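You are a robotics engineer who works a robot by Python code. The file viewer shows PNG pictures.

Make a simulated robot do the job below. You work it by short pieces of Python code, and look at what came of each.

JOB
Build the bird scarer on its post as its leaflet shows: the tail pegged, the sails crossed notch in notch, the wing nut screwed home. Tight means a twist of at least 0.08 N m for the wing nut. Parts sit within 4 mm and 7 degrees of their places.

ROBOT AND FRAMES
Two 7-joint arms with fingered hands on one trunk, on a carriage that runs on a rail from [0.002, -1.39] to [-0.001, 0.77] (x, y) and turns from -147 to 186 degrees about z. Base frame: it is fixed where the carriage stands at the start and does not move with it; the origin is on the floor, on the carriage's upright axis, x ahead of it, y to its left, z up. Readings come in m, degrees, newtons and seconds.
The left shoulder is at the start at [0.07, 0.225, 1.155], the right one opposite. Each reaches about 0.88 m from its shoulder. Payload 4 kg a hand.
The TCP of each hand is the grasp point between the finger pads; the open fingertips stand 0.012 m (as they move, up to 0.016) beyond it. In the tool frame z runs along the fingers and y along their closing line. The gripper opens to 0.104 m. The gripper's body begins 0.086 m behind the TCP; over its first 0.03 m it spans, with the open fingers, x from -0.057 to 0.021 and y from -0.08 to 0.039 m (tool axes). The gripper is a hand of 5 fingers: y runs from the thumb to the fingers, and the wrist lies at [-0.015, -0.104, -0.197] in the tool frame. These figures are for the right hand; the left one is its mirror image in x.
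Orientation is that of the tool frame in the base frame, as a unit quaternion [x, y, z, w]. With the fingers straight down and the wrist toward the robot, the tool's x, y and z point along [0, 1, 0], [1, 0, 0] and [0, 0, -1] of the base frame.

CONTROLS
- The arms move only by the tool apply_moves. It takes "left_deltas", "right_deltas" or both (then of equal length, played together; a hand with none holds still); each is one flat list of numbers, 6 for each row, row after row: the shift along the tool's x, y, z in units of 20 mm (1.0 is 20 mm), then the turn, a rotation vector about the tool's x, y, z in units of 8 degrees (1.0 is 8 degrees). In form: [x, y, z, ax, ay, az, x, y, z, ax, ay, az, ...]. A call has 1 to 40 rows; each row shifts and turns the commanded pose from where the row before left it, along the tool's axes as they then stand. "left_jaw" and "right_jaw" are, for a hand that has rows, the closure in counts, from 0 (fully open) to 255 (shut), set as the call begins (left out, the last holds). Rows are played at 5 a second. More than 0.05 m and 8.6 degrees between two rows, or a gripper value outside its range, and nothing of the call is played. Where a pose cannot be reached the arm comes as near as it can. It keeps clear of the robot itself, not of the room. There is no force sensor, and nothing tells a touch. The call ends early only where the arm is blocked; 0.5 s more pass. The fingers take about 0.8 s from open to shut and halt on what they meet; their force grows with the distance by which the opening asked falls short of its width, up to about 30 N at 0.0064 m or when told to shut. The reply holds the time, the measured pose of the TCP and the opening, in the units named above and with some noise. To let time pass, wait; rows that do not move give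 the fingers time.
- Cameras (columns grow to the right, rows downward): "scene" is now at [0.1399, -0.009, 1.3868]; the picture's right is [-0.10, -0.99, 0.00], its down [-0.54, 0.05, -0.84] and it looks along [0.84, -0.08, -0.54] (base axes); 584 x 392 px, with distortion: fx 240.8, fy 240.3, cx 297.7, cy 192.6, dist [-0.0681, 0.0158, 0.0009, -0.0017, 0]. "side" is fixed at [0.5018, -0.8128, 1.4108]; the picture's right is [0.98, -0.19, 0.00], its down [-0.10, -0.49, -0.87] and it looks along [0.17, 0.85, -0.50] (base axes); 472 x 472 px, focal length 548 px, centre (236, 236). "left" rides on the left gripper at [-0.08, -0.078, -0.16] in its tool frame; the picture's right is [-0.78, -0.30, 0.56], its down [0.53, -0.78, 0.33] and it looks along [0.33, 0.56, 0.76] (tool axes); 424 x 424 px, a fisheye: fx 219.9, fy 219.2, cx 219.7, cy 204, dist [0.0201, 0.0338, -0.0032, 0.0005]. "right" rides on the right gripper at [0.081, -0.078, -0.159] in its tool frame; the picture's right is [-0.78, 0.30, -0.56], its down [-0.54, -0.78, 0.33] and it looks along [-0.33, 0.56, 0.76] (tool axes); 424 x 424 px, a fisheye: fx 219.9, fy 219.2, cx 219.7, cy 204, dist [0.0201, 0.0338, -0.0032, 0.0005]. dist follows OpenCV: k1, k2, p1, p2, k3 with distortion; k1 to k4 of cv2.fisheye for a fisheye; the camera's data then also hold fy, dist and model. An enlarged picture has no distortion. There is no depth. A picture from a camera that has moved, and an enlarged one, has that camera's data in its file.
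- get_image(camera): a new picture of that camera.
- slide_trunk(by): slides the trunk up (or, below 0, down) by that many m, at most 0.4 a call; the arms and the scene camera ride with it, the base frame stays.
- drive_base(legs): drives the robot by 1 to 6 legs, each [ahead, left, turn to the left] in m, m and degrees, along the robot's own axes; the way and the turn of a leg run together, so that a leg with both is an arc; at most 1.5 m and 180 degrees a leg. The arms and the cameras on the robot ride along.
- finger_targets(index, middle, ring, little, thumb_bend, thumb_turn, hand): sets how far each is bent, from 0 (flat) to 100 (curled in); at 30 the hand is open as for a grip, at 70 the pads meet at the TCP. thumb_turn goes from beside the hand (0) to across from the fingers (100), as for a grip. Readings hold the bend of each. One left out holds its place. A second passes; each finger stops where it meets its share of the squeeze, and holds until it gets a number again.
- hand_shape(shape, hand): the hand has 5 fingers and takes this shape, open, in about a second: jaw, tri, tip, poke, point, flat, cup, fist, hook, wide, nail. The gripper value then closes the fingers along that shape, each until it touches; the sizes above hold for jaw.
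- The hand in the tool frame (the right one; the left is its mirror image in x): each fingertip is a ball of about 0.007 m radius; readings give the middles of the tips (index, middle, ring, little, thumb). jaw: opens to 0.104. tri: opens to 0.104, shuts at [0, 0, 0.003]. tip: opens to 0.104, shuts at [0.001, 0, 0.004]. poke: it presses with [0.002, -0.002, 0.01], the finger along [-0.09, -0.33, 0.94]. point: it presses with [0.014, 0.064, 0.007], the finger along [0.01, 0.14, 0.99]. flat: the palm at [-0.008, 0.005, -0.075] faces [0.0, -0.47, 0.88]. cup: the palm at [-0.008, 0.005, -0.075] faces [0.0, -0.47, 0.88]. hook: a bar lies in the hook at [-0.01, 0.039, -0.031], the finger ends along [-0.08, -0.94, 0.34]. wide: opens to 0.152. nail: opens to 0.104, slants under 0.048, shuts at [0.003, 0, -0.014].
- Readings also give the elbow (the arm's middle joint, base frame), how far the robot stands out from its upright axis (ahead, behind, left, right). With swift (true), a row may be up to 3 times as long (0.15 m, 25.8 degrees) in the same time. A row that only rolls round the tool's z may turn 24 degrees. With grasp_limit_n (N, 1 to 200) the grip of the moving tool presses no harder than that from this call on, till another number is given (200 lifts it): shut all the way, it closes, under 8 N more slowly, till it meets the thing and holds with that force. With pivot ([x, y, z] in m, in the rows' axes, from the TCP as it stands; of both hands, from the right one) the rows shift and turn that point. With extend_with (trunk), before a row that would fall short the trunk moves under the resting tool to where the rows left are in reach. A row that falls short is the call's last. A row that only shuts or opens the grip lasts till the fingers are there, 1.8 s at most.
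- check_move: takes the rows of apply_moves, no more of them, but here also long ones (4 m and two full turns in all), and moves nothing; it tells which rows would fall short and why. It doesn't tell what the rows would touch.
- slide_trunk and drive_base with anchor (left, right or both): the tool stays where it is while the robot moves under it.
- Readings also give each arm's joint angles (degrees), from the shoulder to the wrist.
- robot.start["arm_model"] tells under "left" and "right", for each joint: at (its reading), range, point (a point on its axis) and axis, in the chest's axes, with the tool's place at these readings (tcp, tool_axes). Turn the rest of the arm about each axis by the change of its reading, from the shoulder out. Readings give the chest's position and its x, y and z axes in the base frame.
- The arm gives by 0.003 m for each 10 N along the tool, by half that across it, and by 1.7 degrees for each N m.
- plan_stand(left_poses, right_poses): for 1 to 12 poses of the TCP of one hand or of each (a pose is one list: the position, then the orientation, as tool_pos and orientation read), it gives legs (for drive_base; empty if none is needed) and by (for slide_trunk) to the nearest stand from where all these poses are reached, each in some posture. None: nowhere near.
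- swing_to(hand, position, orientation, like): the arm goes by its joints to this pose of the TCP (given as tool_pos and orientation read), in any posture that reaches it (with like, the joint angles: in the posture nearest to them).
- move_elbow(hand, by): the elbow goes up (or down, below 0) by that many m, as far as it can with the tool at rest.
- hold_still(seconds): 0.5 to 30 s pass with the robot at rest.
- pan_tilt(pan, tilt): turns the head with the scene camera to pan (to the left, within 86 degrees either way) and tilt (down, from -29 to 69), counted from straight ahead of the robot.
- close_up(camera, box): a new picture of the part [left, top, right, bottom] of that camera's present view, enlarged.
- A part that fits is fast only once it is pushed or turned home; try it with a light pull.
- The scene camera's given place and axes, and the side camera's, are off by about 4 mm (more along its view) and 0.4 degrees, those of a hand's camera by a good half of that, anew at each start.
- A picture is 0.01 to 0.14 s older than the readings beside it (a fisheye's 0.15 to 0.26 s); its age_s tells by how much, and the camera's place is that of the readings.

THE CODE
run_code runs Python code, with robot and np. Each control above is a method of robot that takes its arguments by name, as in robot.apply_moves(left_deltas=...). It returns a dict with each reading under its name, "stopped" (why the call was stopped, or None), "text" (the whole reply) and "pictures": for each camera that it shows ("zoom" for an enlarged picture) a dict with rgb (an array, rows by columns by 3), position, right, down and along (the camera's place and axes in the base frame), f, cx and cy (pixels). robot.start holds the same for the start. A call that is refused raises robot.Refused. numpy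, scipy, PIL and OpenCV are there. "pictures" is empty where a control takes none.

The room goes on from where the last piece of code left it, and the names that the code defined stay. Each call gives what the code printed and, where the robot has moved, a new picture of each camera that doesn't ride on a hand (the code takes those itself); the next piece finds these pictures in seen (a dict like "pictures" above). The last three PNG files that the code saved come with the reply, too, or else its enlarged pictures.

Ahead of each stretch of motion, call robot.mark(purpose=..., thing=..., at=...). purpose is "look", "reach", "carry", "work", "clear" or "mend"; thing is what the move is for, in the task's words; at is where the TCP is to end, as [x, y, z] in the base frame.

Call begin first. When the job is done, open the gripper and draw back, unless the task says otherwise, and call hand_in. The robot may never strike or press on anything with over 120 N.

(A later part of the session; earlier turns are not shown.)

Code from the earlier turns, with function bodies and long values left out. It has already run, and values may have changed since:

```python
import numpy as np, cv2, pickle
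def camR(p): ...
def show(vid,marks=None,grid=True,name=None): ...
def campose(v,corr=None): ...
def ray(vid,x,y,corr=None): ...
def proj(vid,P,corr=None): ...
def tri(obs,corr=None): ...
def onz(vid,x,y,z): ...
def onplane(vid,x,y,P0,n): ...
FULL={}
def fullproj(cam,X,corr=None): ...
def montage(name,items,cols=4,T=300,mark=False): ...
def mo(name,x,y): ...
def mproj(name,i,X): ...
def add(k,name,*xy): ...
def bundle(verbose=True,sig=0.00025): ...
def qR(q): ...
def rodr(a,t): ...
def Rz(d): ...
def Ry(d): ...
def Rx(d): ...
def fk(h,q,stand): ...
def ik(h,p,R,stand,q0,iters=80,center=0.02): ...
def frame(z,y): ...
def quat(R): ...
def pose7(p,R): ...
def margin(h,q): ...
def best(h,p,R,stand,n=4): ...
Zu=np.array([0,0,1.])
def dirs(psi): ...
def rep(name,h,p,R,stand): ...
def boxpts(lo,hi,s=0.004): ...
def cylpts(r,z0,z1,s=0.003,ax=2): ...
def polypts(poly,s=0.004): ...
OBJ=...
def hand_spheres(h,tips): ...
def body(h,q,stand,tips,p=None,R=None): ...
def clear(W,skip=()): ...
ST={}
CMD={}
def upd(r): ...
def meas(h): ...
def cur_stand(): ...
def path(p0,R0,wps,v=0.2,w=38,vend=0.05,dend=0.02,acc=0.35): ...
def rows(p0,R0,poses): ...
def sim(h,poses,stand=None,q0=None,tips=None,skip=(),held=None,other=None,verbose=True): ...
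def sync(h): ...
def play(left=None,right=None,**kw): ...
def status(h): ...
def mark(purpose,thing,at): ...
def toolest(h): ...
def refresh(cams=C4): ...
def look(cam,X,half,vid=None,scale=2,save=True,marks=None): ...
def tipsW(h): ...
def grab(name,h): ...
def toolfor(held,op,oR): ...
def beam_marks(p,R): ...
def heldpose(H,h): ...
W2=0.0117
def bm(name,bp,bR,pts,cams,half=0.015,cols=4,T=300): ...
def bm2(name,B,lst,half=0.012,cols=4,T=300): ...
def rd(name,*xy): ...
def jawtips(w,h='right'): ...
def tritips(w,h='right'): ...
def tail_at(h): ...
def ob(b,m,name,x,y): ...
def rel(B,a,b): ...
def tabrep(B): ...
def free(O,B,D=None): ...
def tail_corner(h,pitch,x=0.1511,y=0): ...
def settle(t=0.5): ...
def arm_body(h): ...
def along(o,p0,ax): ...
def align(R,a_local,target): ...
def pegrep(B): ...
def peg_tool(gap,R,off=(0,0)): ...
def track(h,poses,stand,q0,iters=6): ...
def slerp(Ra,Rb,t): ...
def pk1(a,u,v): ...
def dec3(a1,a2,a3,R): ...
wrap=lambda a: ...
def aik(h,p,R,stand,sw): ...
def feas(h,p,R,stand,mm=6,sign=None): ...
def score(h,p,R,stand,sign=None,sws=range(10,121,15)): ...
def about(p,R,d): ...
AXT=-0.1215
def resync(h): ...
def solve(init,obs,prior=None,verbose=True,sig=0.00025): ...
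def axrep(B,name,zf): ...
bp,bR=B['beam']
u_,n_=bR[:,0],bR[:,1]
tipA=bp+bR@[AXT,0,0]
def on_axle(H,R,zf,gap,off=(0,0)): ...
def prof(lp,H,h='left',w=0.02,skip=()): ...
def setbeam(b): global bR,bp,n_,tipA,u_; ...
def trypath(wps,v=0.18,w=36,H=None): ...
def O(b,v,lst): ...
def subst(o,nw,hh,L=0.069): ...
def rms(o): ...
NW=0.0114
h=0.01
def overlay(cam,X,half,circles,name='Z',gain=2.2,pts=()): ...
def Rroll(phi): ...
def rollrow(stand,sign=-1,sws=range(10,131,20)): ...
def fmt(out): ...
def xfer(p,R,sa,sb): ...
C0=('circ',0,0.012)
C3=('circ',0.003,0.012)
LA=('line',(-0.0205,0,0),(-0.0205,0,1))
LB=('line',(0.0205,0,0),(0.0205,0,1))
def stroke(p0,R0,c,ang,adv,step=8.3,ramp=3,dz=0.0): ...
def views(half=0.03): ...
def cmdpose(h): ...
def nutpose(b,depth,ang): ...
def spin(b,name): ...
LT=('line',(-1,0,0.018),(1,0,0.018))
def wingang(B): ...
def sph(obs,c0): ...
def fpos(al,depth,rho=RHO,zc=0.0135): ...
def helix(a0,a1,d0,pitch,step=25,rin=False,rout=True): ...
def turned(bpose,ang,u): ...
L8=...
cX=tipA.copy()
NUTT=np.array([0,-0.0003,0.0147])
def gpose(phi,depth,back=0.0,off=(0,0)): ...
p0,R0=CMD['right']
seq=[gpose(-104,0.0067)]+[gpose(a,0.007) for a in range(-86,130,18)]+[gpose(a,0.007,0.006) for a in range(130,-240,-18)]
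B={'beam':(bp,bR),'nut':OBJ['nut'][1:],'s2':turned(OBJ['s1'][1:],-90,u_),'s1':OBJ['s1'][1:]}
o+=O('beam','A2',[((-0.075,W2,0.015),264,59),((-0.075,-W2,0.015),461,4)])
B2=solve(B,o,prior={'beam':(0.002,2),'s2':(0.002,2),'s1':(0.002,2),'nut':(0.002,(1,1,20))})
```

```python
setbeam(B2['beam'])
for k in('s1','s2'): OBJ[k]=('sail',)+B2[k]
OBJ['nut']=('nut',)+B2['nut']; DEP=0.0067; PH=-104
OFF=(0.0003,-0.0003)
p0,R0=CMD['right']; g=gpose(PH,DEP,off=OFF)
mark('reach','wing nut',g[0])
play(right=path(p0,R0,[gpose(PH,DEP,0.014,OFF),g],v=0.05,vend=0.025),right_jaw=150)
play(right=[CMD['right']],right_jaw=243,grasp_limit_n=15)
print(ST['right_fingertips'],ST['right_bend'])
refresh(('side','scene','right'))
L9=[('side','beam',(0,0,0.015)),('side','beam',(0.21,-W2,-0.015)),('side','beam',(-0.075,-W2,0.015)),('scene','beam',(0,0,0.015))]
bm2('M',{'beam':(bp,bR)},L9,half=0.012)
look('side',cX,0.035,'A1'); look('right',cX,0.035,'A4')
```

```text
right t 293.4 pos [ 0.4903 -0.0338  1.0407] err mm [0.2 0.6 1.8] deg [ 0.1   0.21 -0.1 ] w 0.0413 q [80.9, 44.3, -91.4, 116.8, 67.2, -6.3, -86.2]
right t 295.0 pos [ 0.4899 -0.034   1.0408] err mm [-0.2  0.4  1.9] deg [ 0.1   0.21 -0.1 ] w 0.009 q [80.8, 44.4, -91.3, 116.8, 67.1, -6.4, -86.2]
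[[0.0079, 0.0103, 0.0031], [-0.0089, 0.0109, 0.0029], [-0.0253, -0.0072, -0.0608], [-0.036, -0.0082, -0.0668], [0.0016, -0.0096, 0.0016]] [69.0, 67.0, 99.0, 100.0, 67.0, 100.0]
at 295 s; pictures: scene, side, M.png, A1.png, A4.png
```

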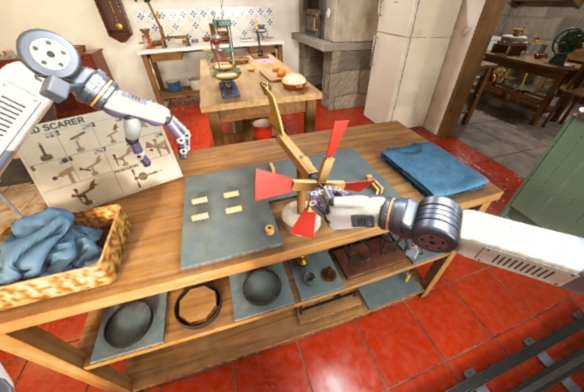

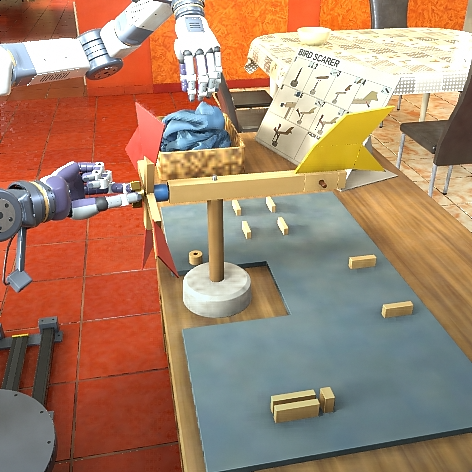

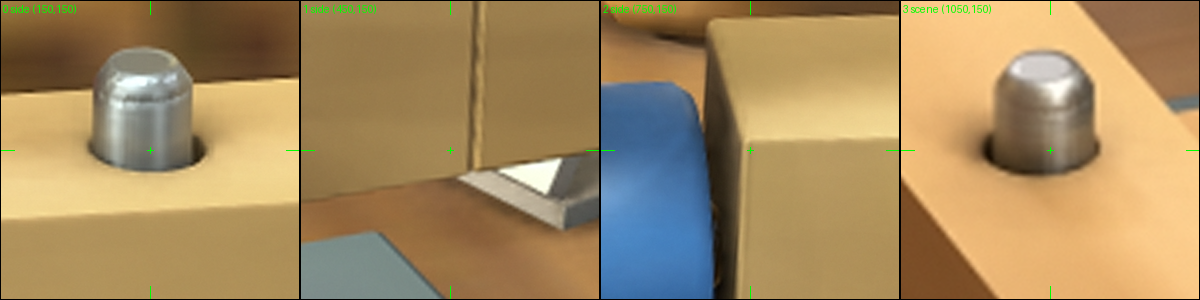

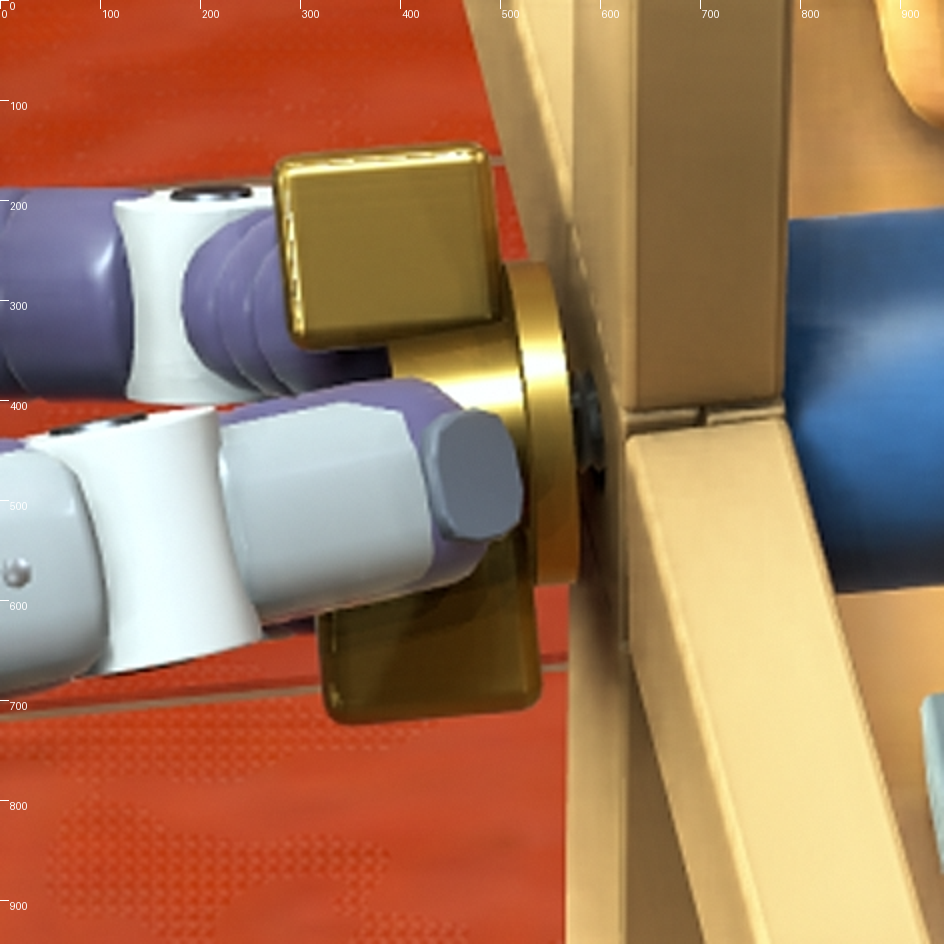

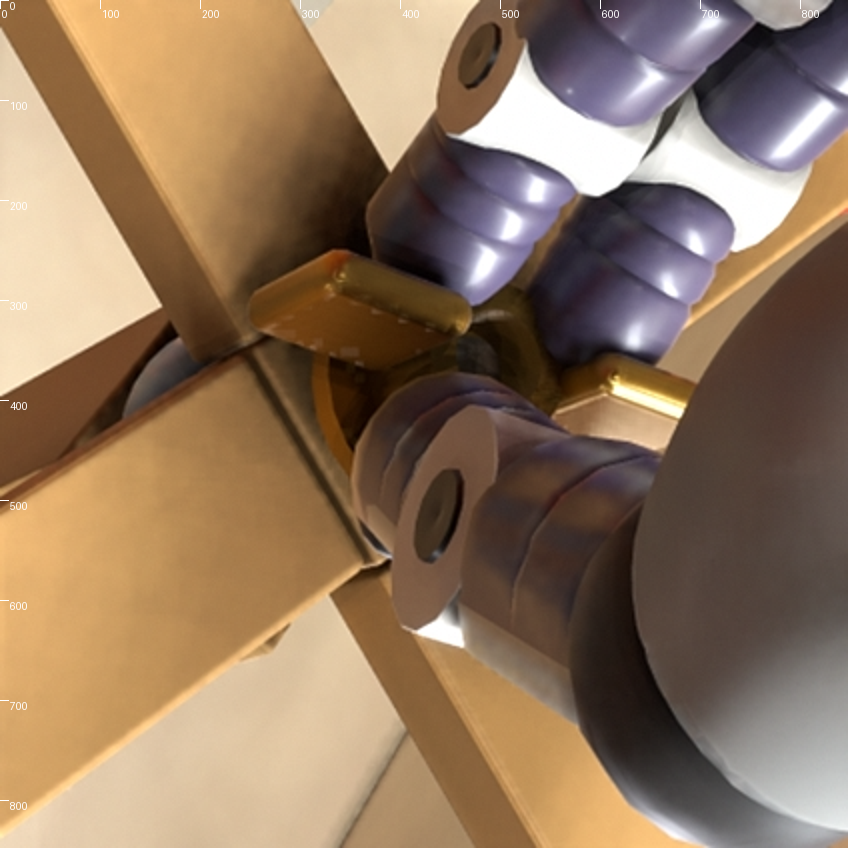

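```python
NUTT=np.array([0,0.0018,0.0147]); OFF=(0.0002,-0.0008)
def turn(ph0,ph1,d0,d1,step=14,ramp=3,back=None):
    p0,R0=CMD['right']; e=p0-gpose(ph0,d0,off=OFF)[0]; Re=R0@Rroll(ph0).T
    n=int(np.ceil(abs(ph1-ph0)/step))+ramp-1
    w=np.minimum(np.minimum(np.arange(1,n+1),np.arange(n,0,-1))/ramp,1.0); s=np.cumsum(w)/w.sum(); out=[]
    for i,t in enumerate(s):
        b=0 if back is None else back*min(1,(i+1)/3,(n-1-i)/4)
        p,R=gpose(ph0+(ph1-ph0)*t,d0+(d1-d0)*t,b,OFF); k=max(0,1-(i+1)/5)
        out.append((p+e*k,slerp(np.eye(3),Re,k)@R))
    return out
def go(seq,**kw):
    t=robot.check_move(right_deltas=rows(*CMD['right'],seq[:40]))['text'].split('\n')[0]; assert 'every row' in t,t
    return play(right=seq,**kw)
seq=turn(PH,126,DEP,DEP+0.0008); print(len(seq))
mark('work','wing nut',seq[-1][0])
go(seq,swift=True); PH=126; DEP+=0.0008
print(ST['right_fingertips'],ST['right_bend'],ST['right_elbow'],ST["right joints allow a turn about the tool's z of"])
refresh(('side','scene','right'))
bm2('M',{'beam':(bp,bR)},L9,half=0.012)
look('side',cX,0.035,'A1'); look('right',cX,0.035,'A4')
```

```text
19
right t 299.2 pos [ 0.4898 -0.0337  1.0373] err mm [-1.  -0.5 -2.2] deg [ 0.2   0.17 -0.29] w 0.0076 q [29.4, -1.6, -49.6, 122.8, 153.2, 94.4, -23.0]
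[[0.0083, 0.006, 0.0014], [-0.0083, 0.01, 0.0026], [-0.0252, -0.0053, -0.0645], [-0.0374, -0.0063, -0.0699], [-0.001, -0.0042, 0.0003]] [71.0, 68.0, 100.0, 100.0, 68.0, 100.0] [0.1131, -0.0996, 0.8659] [20.0, -280.0]
at 299 s; pictures: scene, side, M.png, A1.png, A4.png
```

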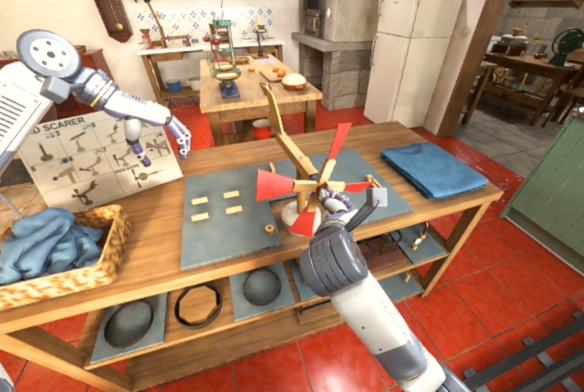

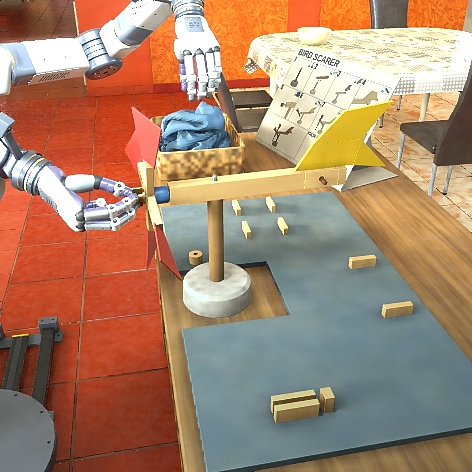

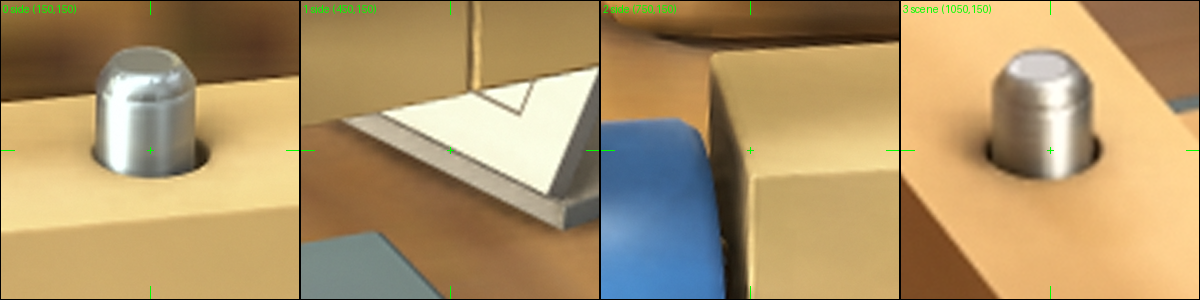

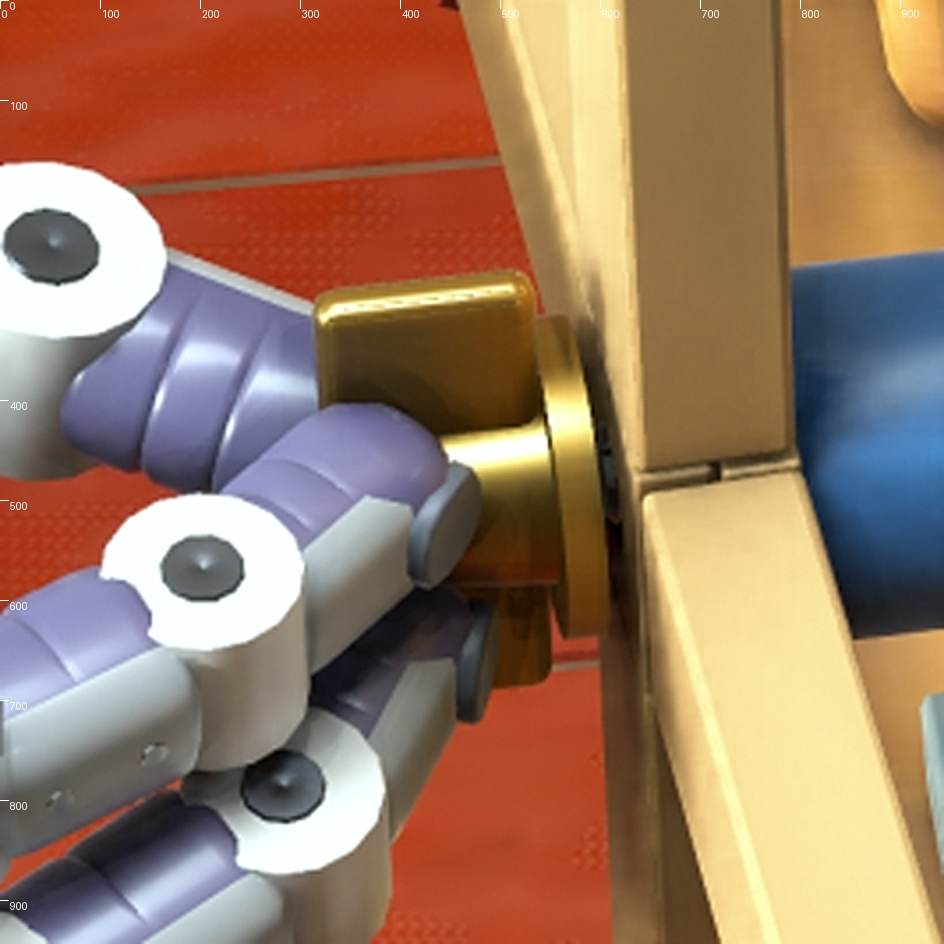

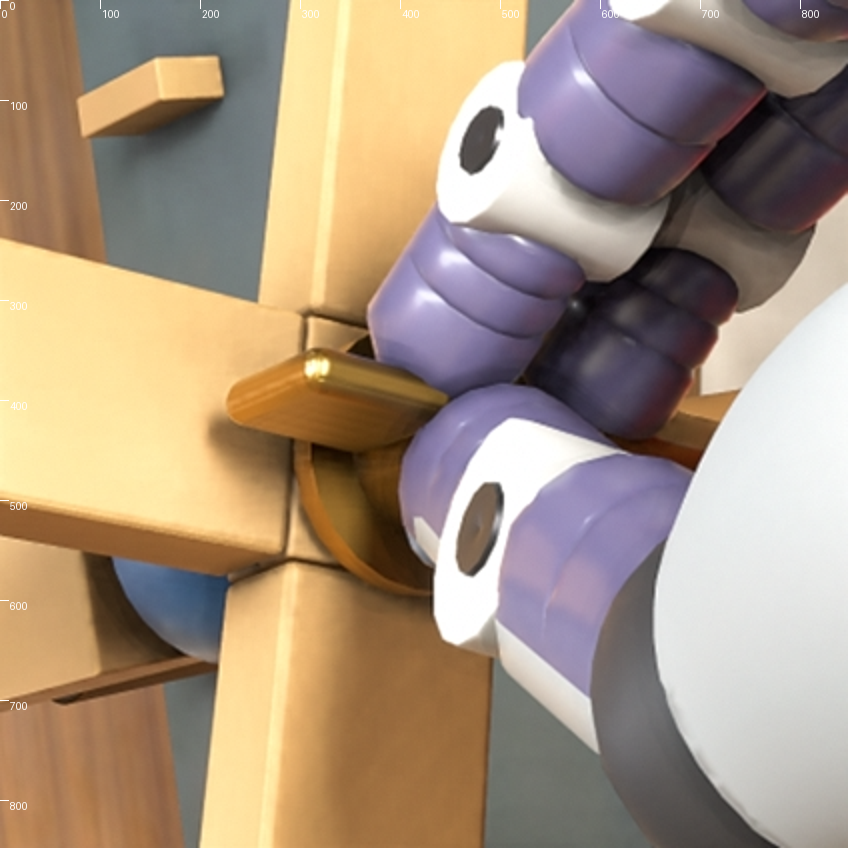

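```python
mark('clear','wing nut',CMD['right'][0])
play(right=[CMD['right']],right_jaw=140)
refresh(('side','scene','right'))
bm2('M',{'beam':(bp,bR)},L8,half=0.012)
look('side',cX,0.035,'A1'); look('right',cX,0.035,'A4')
```

```text
right t 300.8 pos [ 0.4909 -0.033   1.0381] err mm [ 0.1  0.2 -1.4] deg [-0.12 -0.02  0.  ] w 0.047 q [29.5, -1.6, -49.5, 122.6, 153.2, 93.9, -23.1]
at 301 s; pictures: scene, side, M.png, A1.png, A4.png
```

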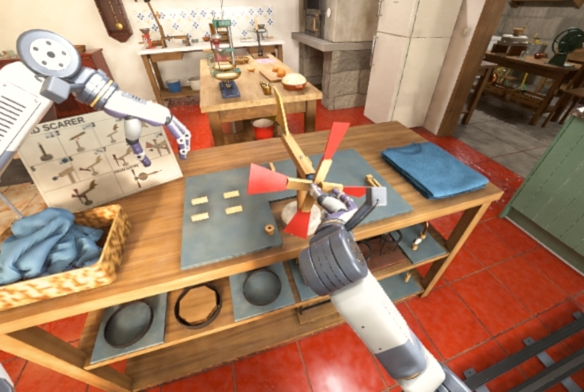

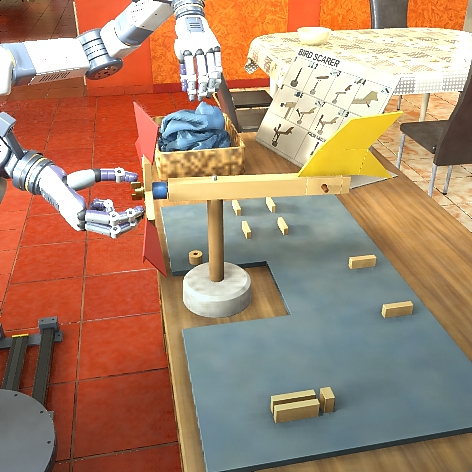

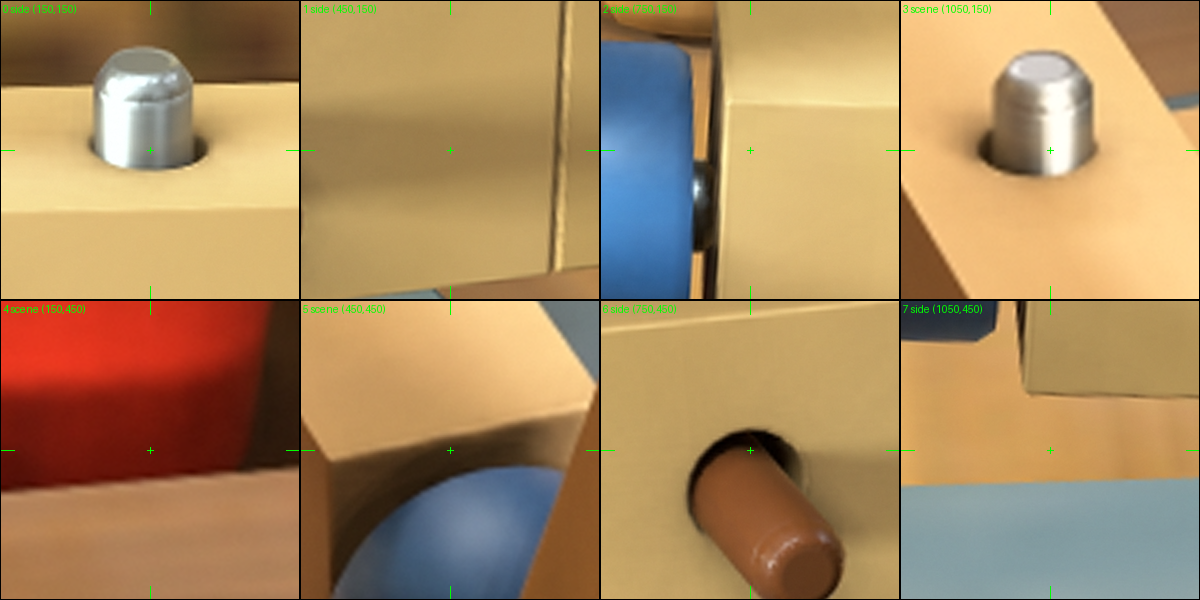

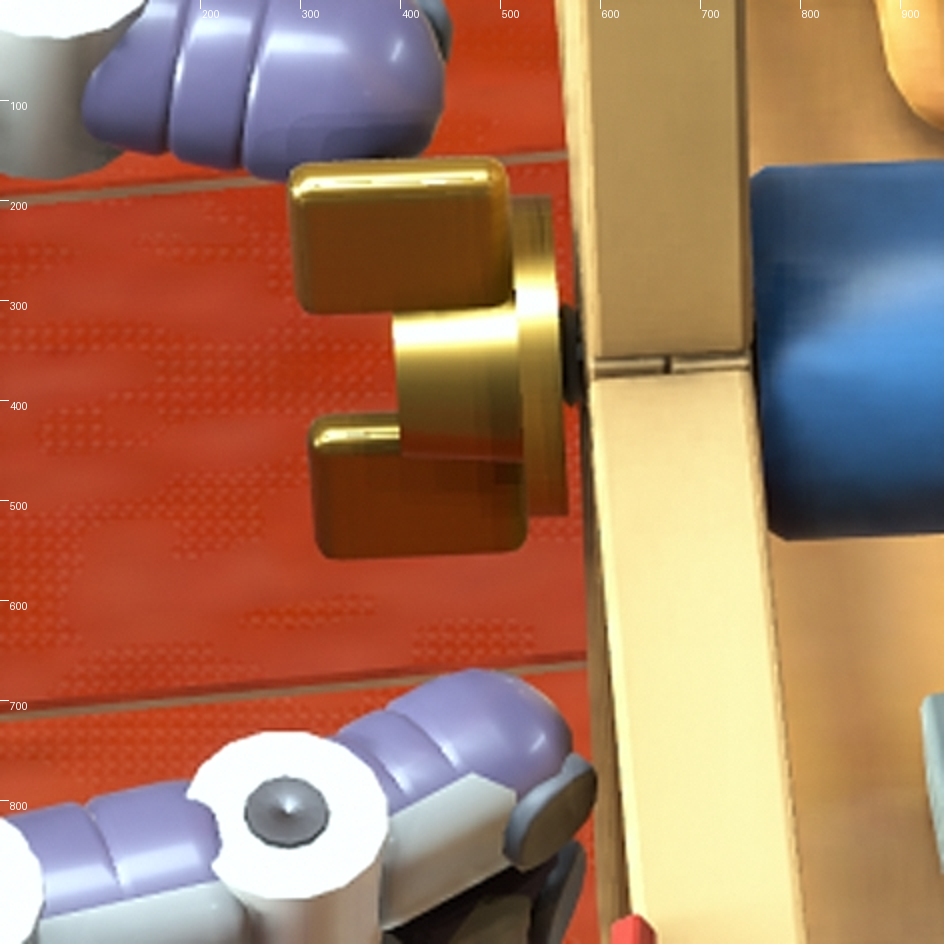

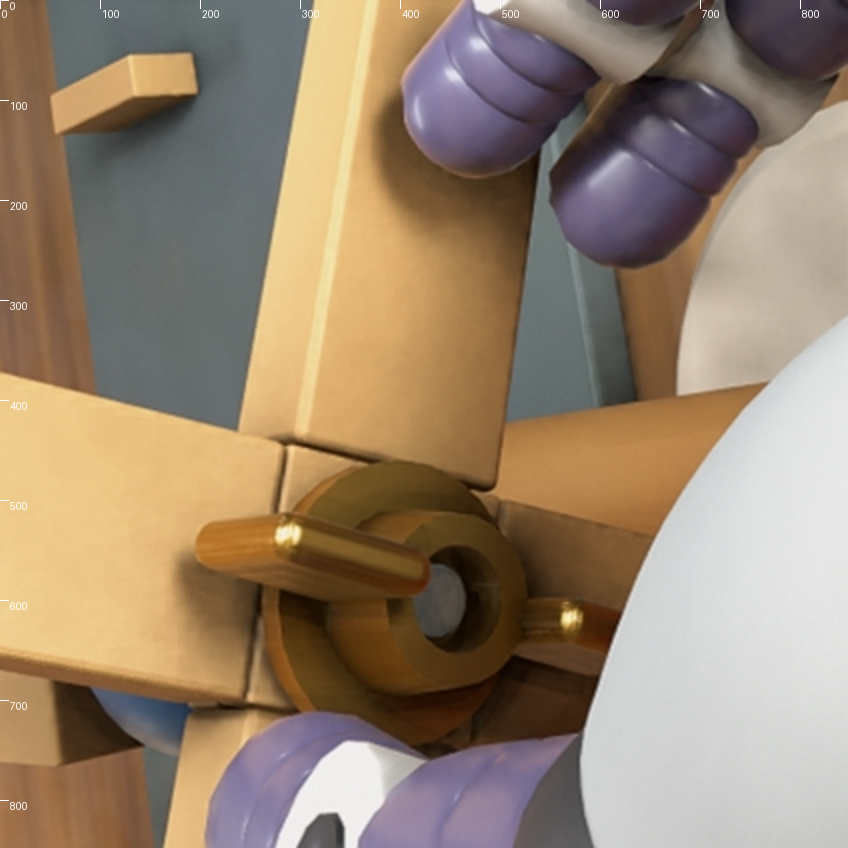

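```python
bg=(bp,Rz(-7)@bR)
bm2('M',{'beam':bg},L8,half=0.012)
look('scene',bg[0]+bg[1]@[AXT,0,0],0.05,'A2')
```

```text
at 301 s; pictures: M.png, A2.png
```

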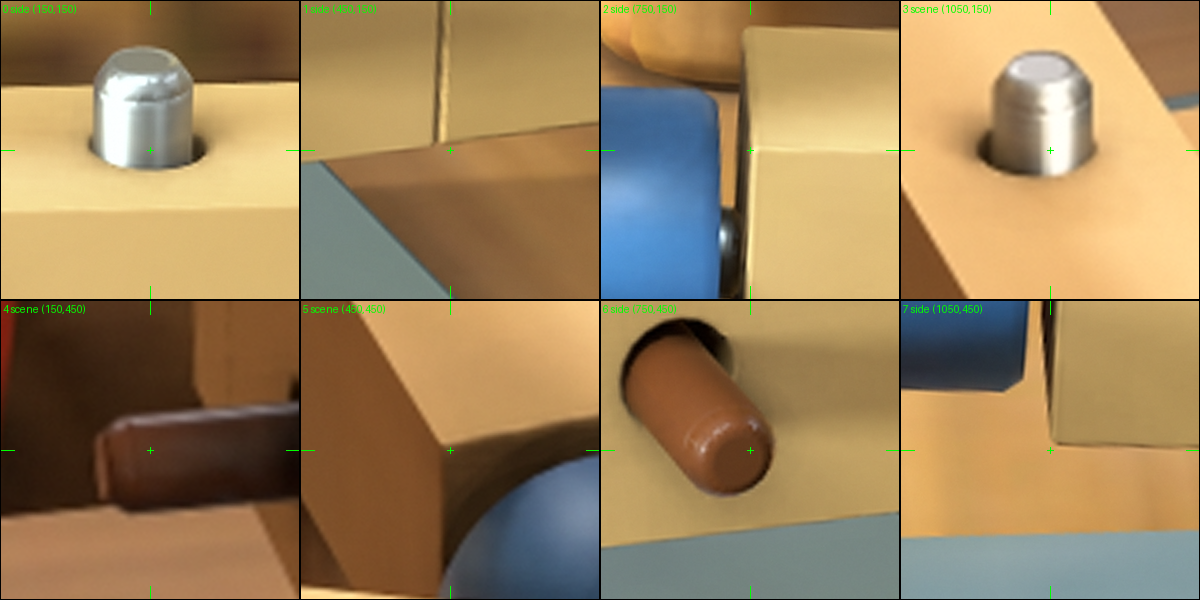

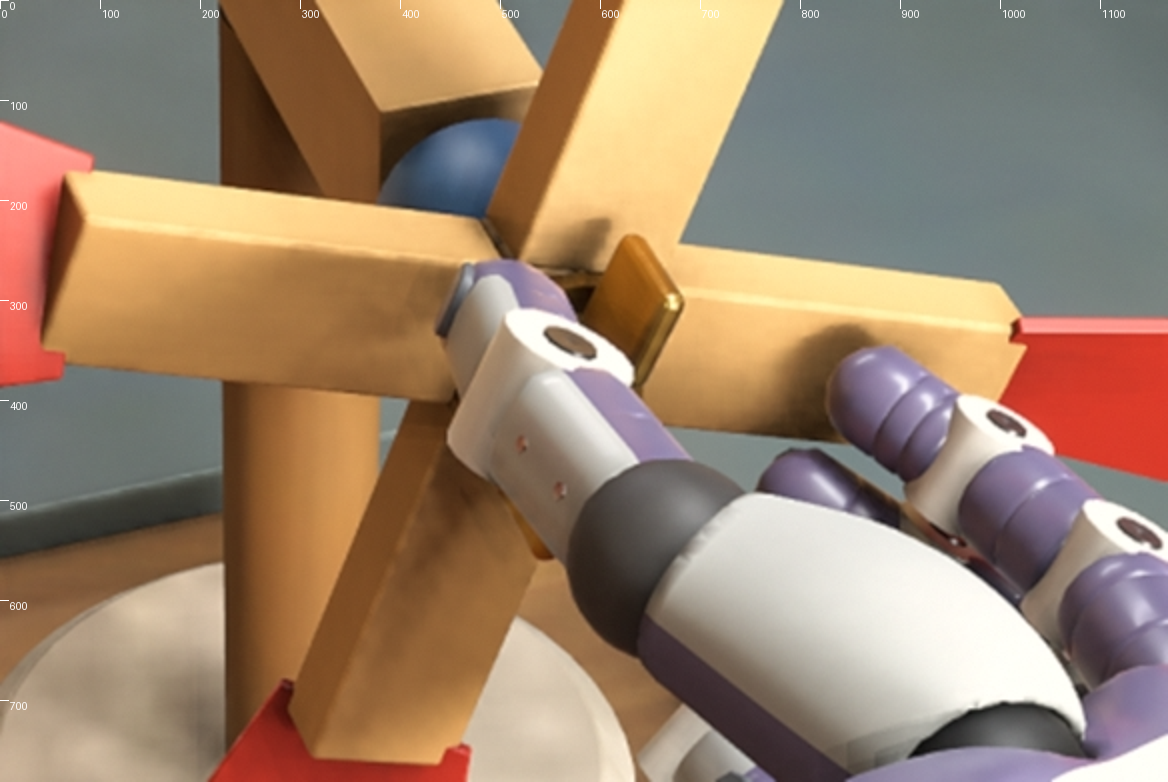

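```python
ug=bg[1][:,0]
B={'beam':bg,'nut':nutpose(bg,0.0075,15),'s1':turned(spin(bg,'s1'),5,ug)}; B['s2']=(B['s1'][0],B['s1'][1]@Rz(-90))
o=rd('M',(148,147),(439,143),(754,150),(1038,152),(444,445),(1054,443))+[ob('beam',(-0.075,W2,0.015),'M',746,29)]
o+=O('nut','A1',[(C0,552,199),(C0,559,350),(C0,568,513),(C3,515,350),(LA,320,169),(LA,480,166),(LT,291,200),(LT,298,300),(LT,311,450),(LT,316,545),(('circ',0.012,0.007),394,330),(('circ',0.012,0.007),401,445)])
o+=O('nut','A4',[((0,0,0.012),454,598),(C0,265,630),(C0,285,695),(C3,279,620),(C3,400,460),(LT,305,536),(LT,415,572),(LT,585,622)])
o+=O('nut','A2',[(LT,672,305),(LT,645,370),(LA,652,268)])
o+=O('s2','A1',[((NW,-h,0.006),594,360),((NW,-h,-0.006),750,350)])+O('s2','A4',[((NW,-h,0.006),287,446),((NW,h,0.006),252,700)])+O('s2','A2',[((-0.069,h,0.006),316,757),((NW,h,-0.006),487,217)])
o+=O('s1','A1',[((-NW,-h,0.006),595,378),((-NW,-h,-0.006),750,370)])+O('s1','A2',[((0.069,-h,0.006),88,217),((0.069,-h,-0.006),66,171),((0.069,h,0.006),44,343),((NW,h,0.006),452,402),((-0.069,-h,-0.006),998,283)])+O('s1','A4',[((-NW,h,0.006),497,490),((-NW,-h,0.006),300,440)])
B2=solve(B,o,prior={'beam':(0.002,2),'s2':(0.002,4),'s1':(0.002,4),'nut':(0.002,(1,1,20))})
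axrep(B2,'nut',0.0); axrep(B2,'s2',0.006); axrep(B2,'s1',0.006)
def report(B2):
    print('wing angle (cw from up)',wingang(B2), 'gap',rel(B2,'nut','s2')[0][2]*1000-6)
    p,R=rel(B2,'s2','s1'); print('s2 in s1',p*1000,np.degrees(np.arctan2(R[1,0],R[0,0])))
report(B2)
def adopt(B2):
    setbeam(B2['beam'])
    for k in('s1','s2'):
        if k in B2: OBJ[k]=('sail',)+B2[k]
    OBJ['nut']=('nut',)+B2['nut']
adopt(B2)
p0,R0=CMD['right']; print('tips in axle frame',(tipsW('right')-tipA)@bR)
NUTT=np.array([0,0.0008,0.0127])
seq=[(p0-u_*0.012,R0)]+[gpose(a,0.0075,0.008) for a in range(108,-250,-18)]+[gpose(a,0.008) for a in range(-220,125,20)]
print(len(seq),robot.check_move(right_deltas=rows(p0,R0,seq))['text'].split('\n')[0])
```

```text
res mm [ 0.45  0.4   0.58  0.32  0.77  0.09  0.2   0.92  1.27  0.6   2.38 14.07 13.85  0.17  0.13  0.26  0.1   6.5  14.13 13.8   3.38  1.45  4.12  4.86
  0.07  1.35  3.29  2.1   2.49 11.29  1.02  1.29  3.44  2.05  2.55  2.9   0.97  1.63  2.32  2.82  0.79  1.44  1.28  3.5   3.75]
 cams {'right': [8.4, -0.7, -1.8], 'scene': [1.9, -0.2, -1.3], 'side': [-0.1, 0.0, -0.1]}
  beam [ 0.619  -0.0214  1.0346] ypr [-1.86  1.99 -0.5 ] d [-0.1  2.1 -0.2] [0.  0.  0.1] sd [0.15 0.39 0.22] [0.76 0.09 0.16]
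  nut [ 0.5049 -0.0276  1.0605] ypr [-83.61 -74.02  81.78] d [23.1 -2.2  0.8] [ 0.3  0.4 -1.3] sd [0.29 0.32 0.08] [0.25 0.29 0.03]
  s1 [ 0.5139 -0.0191  1.0395] ypr [ 89.31 -21.93 -89.2 ] d [ 1.8 -1.   0. ] [ 0.  -0.3  1. ] sd [0.3  0.32 0.21] [0.79 0.22 0.16]
  s2 [ 0.5135 -0.0199  1.0395] ypr [-87.68 -67.31  87.  ] d [1.3 1.  0.4] [0.1 0.4 0.3] sd [0.34 0.31 0.24] [1.09 0.4  0.35]
face centre - tip (u,n,z) [  6.8  -10.09  21.88] tilt n,z [-0.3  0.3]
face centre - tip (u,n,z) [ 9.91 -2.08  1.16] tilt n,z [-1.4 -0.8]
face centre - tip (u,n,z) [10.25 -1.23  1.13] tilt n,z [-1.5 -1.3]
wing angle (cw from up) 16.31075936561247 gap 2.992953642847917
s2 in s1 [-0.7804 -0.3125  0.3635] -90.73338437210454
tips in axle frame [[ 0.0011 -0.0446 -0.01  ]
 [ 0.0003 -0.0352 -0.0234]
 [-0.0641 -0.0025 -0.0161]
 [-0.0702  0.0056 -0.0258]
 [-0.0059  0.0099  0.0193]]
39 right hand would fall short: row 17, 18, 19, 20, 21, 22, 23, 24, 25, 26 (row 17: joint 3, 5 at its end (1 is at the shoulder); short by 0.002 m and 13.0 degrees; another posture of the arm reaches the last pose; with extend_with the robot looks for a place from which the rows are in reach)
at 301 s; pictures: scene, side
```

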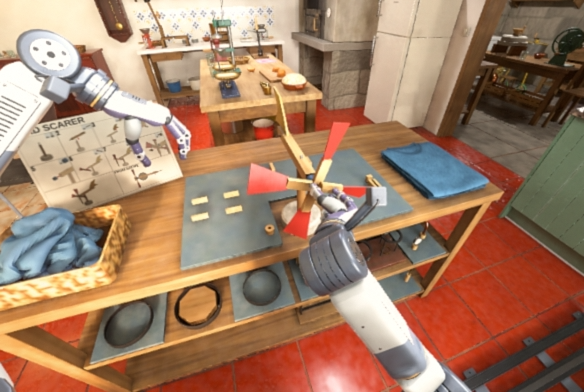

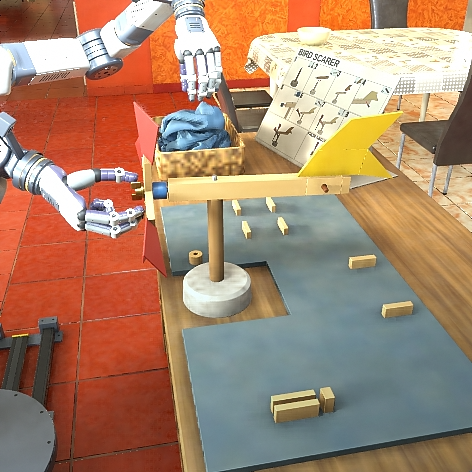

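```python
o=[(b,(LB if m is LA else m),v) for b,m,v in o]
B2=solve(B,o,prior={'beam':(0.002,2),'s2':(0.002,4),'s1':(0.002,4),'nut':(0.002,(1,1,20))})
axrep(B2,'nut',0.0); axrep(B2,'s2',0.006); axrep(B2,'s1',0.006); report(B2); adopt(B2)
print('tips in axle frame',(tipsW('right')-tipA)@bR)
seq=[(p0-u_*0.012,R0)]+[gpose(a,0.0075,0.008) for a in range(108,-63,-17)]+[gpose(a,0.008) for a in range(-62,130,17)]
print(len(seq),robot.check_move(right_deltas=rows(p0,R0,seq))['text'].split('\n')[0])
st=cur_stand()
for ph in range(-90,151,30):
    print(ph,[(sw,[a[1].round(0)[4:].tolist() for a in aik('right',*gpose(ph,0.008),st,sw) if a[1][5]>0 and a[0]>-20][:1]) for sw in (20,50,80)])
```

```text
res mm [0.24 0.06 0.09 0.25 0.03 0.34 0.17 0.39 0.28 0.32 0.02 0.13 0.08 0.32 0.41 0.37 0.58 0.23 0.33 0.49 0.16 0.18 0.02 0.16 0.36 0.06 0.03 0.21 0.39
 0.47 0.35 0.43 0.81 0.71 0.07 0.14 0.39 0.39 0.17 0.8  1.17 0.62 0.62 0.72 0.15]
 cams {'right': [0.1, 0.3, -1.6], 'scene': [-0.3, -0.2, 0.1], 'side': [0.0, 0.0, 0.0]}
  beam [ 0.6192 -0.0226  1.0349] ypr [-1.49  2.1   0.4 ] d [0.1 0.9 0.1] [0.9 0.1 0.4] sd [0.17 0.39 0.22] [0.76 0.09 0.16]
  nut [ 0.5053 -0.0199  1.0396] ypr [-86.4  -67.39  84.28] d [ 0.9  0.  -0.1] [ 0.2  0.3 -8. ] sd [0.3  0.36 0.15] [0.52 0.38 0.57]
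  s1 [ 0.5137 -0.0207  1.0385] ypr [ 87.64 -19.68 -87.95] d [-0.1 -0.7  0.2] [0.6 1.4 3.2] sd [0.3  0.32 0.23] [0.81 0.23 0.17]
  s2 [ 0.5134 -0.0202  1.0379] ypr [-84.17 -69.76  83.74] d [0.  0.1 0.5] [0.1 1.5 2.8] sd [0.34 0.31 0.26] [1.18 0.4  0.35]
face centre - tip (u,n,z) [ 7.42 -0.21  0.59] tilt n,z [0.2 0.1]
face centre - tip (u,n,z) [ 9.61 -0.5  -0.82] tilt n,z [-1.4  0.1]
face centre - tip (u,n,z) [ 9.88 -0.77 -0.25] tilt n,z [ 0.2 -0.2]
wing angle (cw from up) 22.119246061782814 gap 2.177958303080107
s2 in s1 [0.2144 0.7071 0.2837] -90.37157708727055
tips in axle frame [[ 0.0006 -0.0427 -0.0098]
 [-0.0002 -0.0336 -0.0234]
 [-0.0644 -0.0004 -0.0167]
 [-0.0704  0.0076 -0.0265]
 [-0.0062  0.0122  0.0186]]
24 every row is in reach
-90 [(20, [[-119.0, 51.0, 68.0]]), (50, [[-122.0, 28.0, 89.0]]), (80, [[-179.0, 11.0, 163.0]])]
-60 [(20, [[-104.0, 28.0, 73.0]]), (50, [[-138.0, 4.0, 122.0]]), (80, [[103.0, 23.0, -103.0]])]
-30 [(20, [[-52.0, 7.0, 40.0]]), (50, [[84.0, 21.0, -82.0]]), (80, [[99.0, 47.0, -80.0]])]
0 [(20, [[72.0, 21.0, -63.0]]), (50, [[93.0, 46.0, -69.0]]), (80, [[106.0, 71.0, -64.0]])]
30 [(20, [[91.0, 44.0, -61.0]]), (50, [[105.0, 69.0, -57.0]]), (80, [[120.0, 93.0, -47.0]])]
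60 [(20, [[106.0, 65.0, -52.0]]), (50, [[120.0, 89.0, -42.0]]), (80, [[138.0, 109.0, -26.0]])]
90 [(20, [[122.0, 83.0, -40.0]]), (50, [[138.0, 103.0, -23.0]]), (80, [[162.0, 116.0, 0.0]])]
120 [(20, [[140.0, 97.0, -24.0]]), (50, [[160.0, 110.0, -0.0]]), (80, [[-174.0, 113.0, 28.0]])]
150 [(20, [[163.0, 104.0, -3.0]]), (50, [[-176.0, 107.0, 25.0]]), (80, [[-155.0, 101.0, 52.0]])]
at 301 s; pictures: scene, side
```

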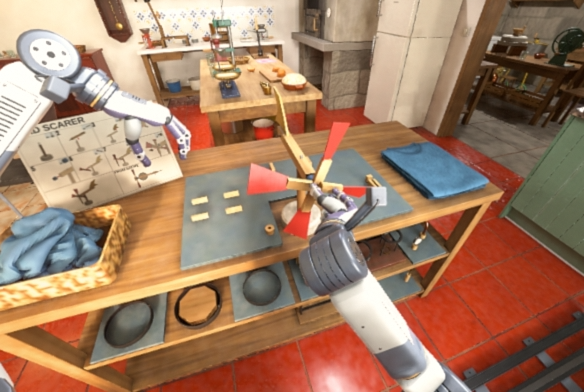

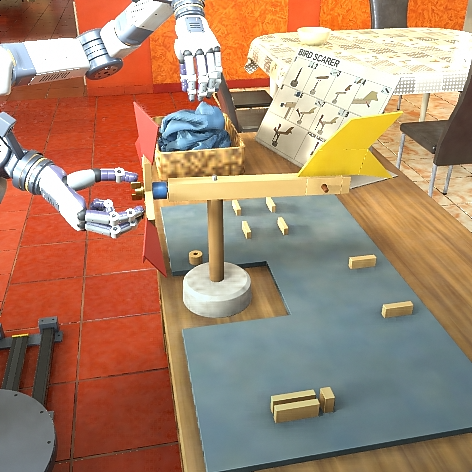

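```python
DEP=0.0074; PH=-57; OFF=(0.0,-0.0004)
p0,R0=CMD['right']
pre=[(p0-u_*0.004,R0),(p0-u_*0.011,R0)]
pa,Ra=gpose(120,DEP,0.016,OFF)
pre+=[((pre[-1][0]+pa)/2-u_*0.002,slerp(R0,Ra,0.5))]
angs=[114,100,82,63,44,25,6,-13,-31,-46,-54,-57,-57]; backs=[16,15,14,13,12,11,10,9,8,6.5,4,1.5,0]
seq=pre+[gpose(a,DEP,b/1000,OFF) for a,b in zip(angs,backs)]
mark('reach','wing nut',seq[-1][0])
go(seq,swift=True)
print(ST['right_elbow'],ST["right joints allow a turn about the tool's z of"])
settle()
cX=tipA.copy()
def seen_(extra=False):
    bm2('M',{'beam':(bp,bR)},L9,half=0.012)
    mk=[tipA+u_*(DEP-0.012)]+list(tipsW('right')[[0,1,4]])
    look('side',cX,0.04,'A1',marks=mk); look('right',cX,0.04,'A4',marks=mk)
seen_()
```

```text
right t 304.3 pos [ 0.4925 -0.0199  1.0376] err mm [-0.   0.1 -1.1] deg [-0.08  0.08 -0.14] w 0.047 q [83.4, 37.2, -111.1, 115.9, 105.5, 43.1, -92.8]
[0.095, -0.3348, 1.1141] [190.0, -90.0]
at 305 s; pictures: scene, side, M.png, A1.png, A4.png
```

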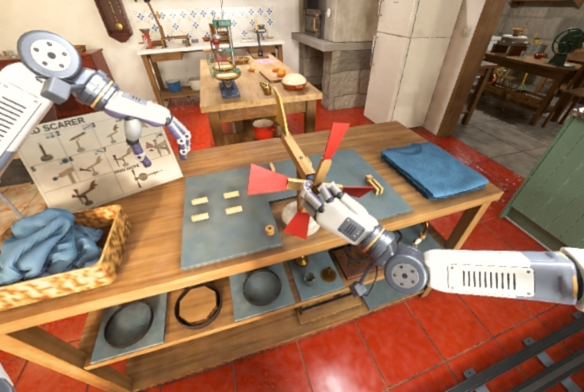

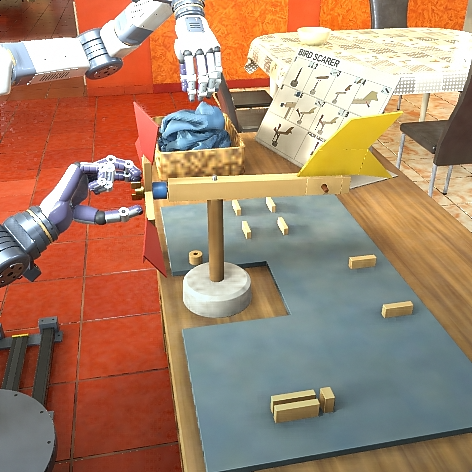

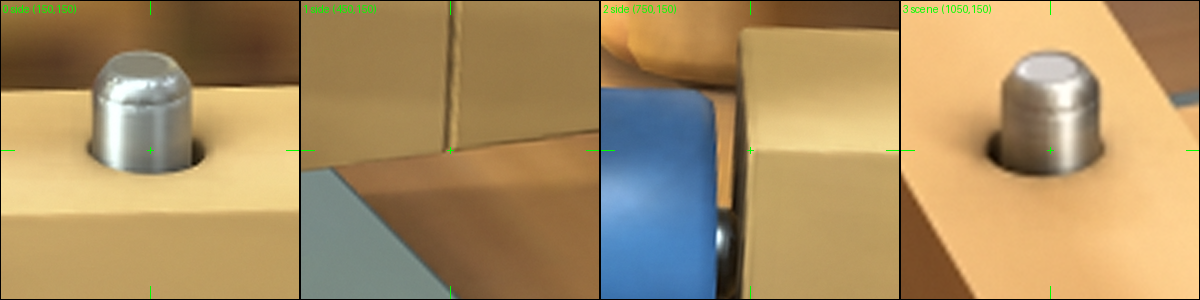

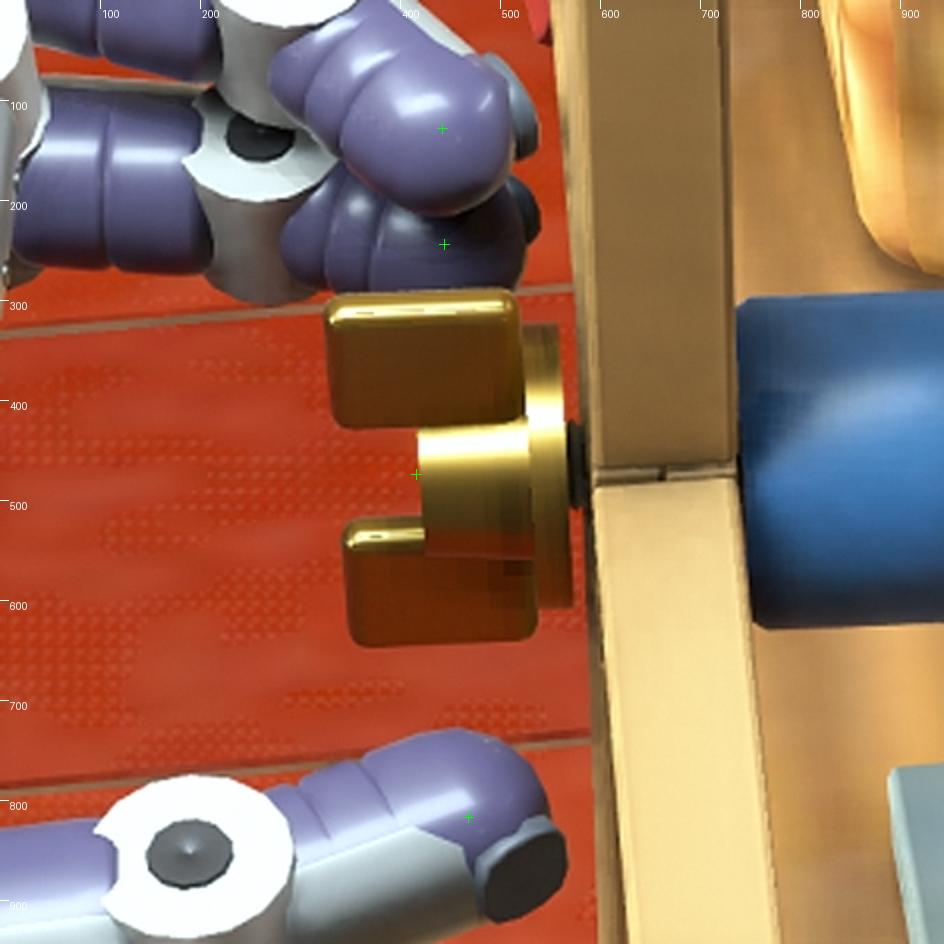

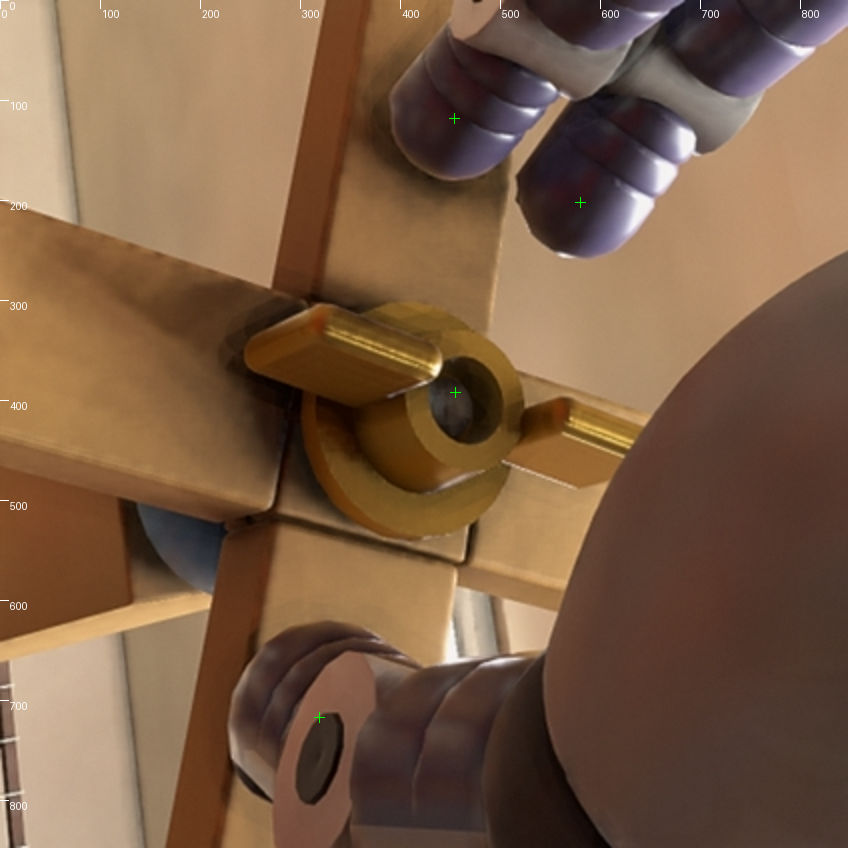

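```python
play(right=[CMD['right']],right_jaw=243,grasp_limit_n=15)
print(ST['right_fingertips'],ST['right_bend'])
refresh(('side','scene','right')); seen_()
```

```text
right t 306.4 pos [ 0.4924 -0.0195  1.0376] err mm [-0.1  0.5 -1.1] deg [0.2  0.01 0.08] w 0.0105 q [83.4, 37.2, -111.1, 115.9, 105.2, 43.2, -92.5]
[[0.0075, 0.0069, 0.002], [-0.0092, 0.0138, 0.0046], [-0.0252, -0.0073, -0.0606], [-0.0353, -0.0083, -0.066], [0.0009, -0.0097, 0.0014]] [71.0, 64.0, 98.0, 99.0, 66.0, 100.0]
at 306 s; pictures: scene, side, M.png, A1.png, A4.png
```

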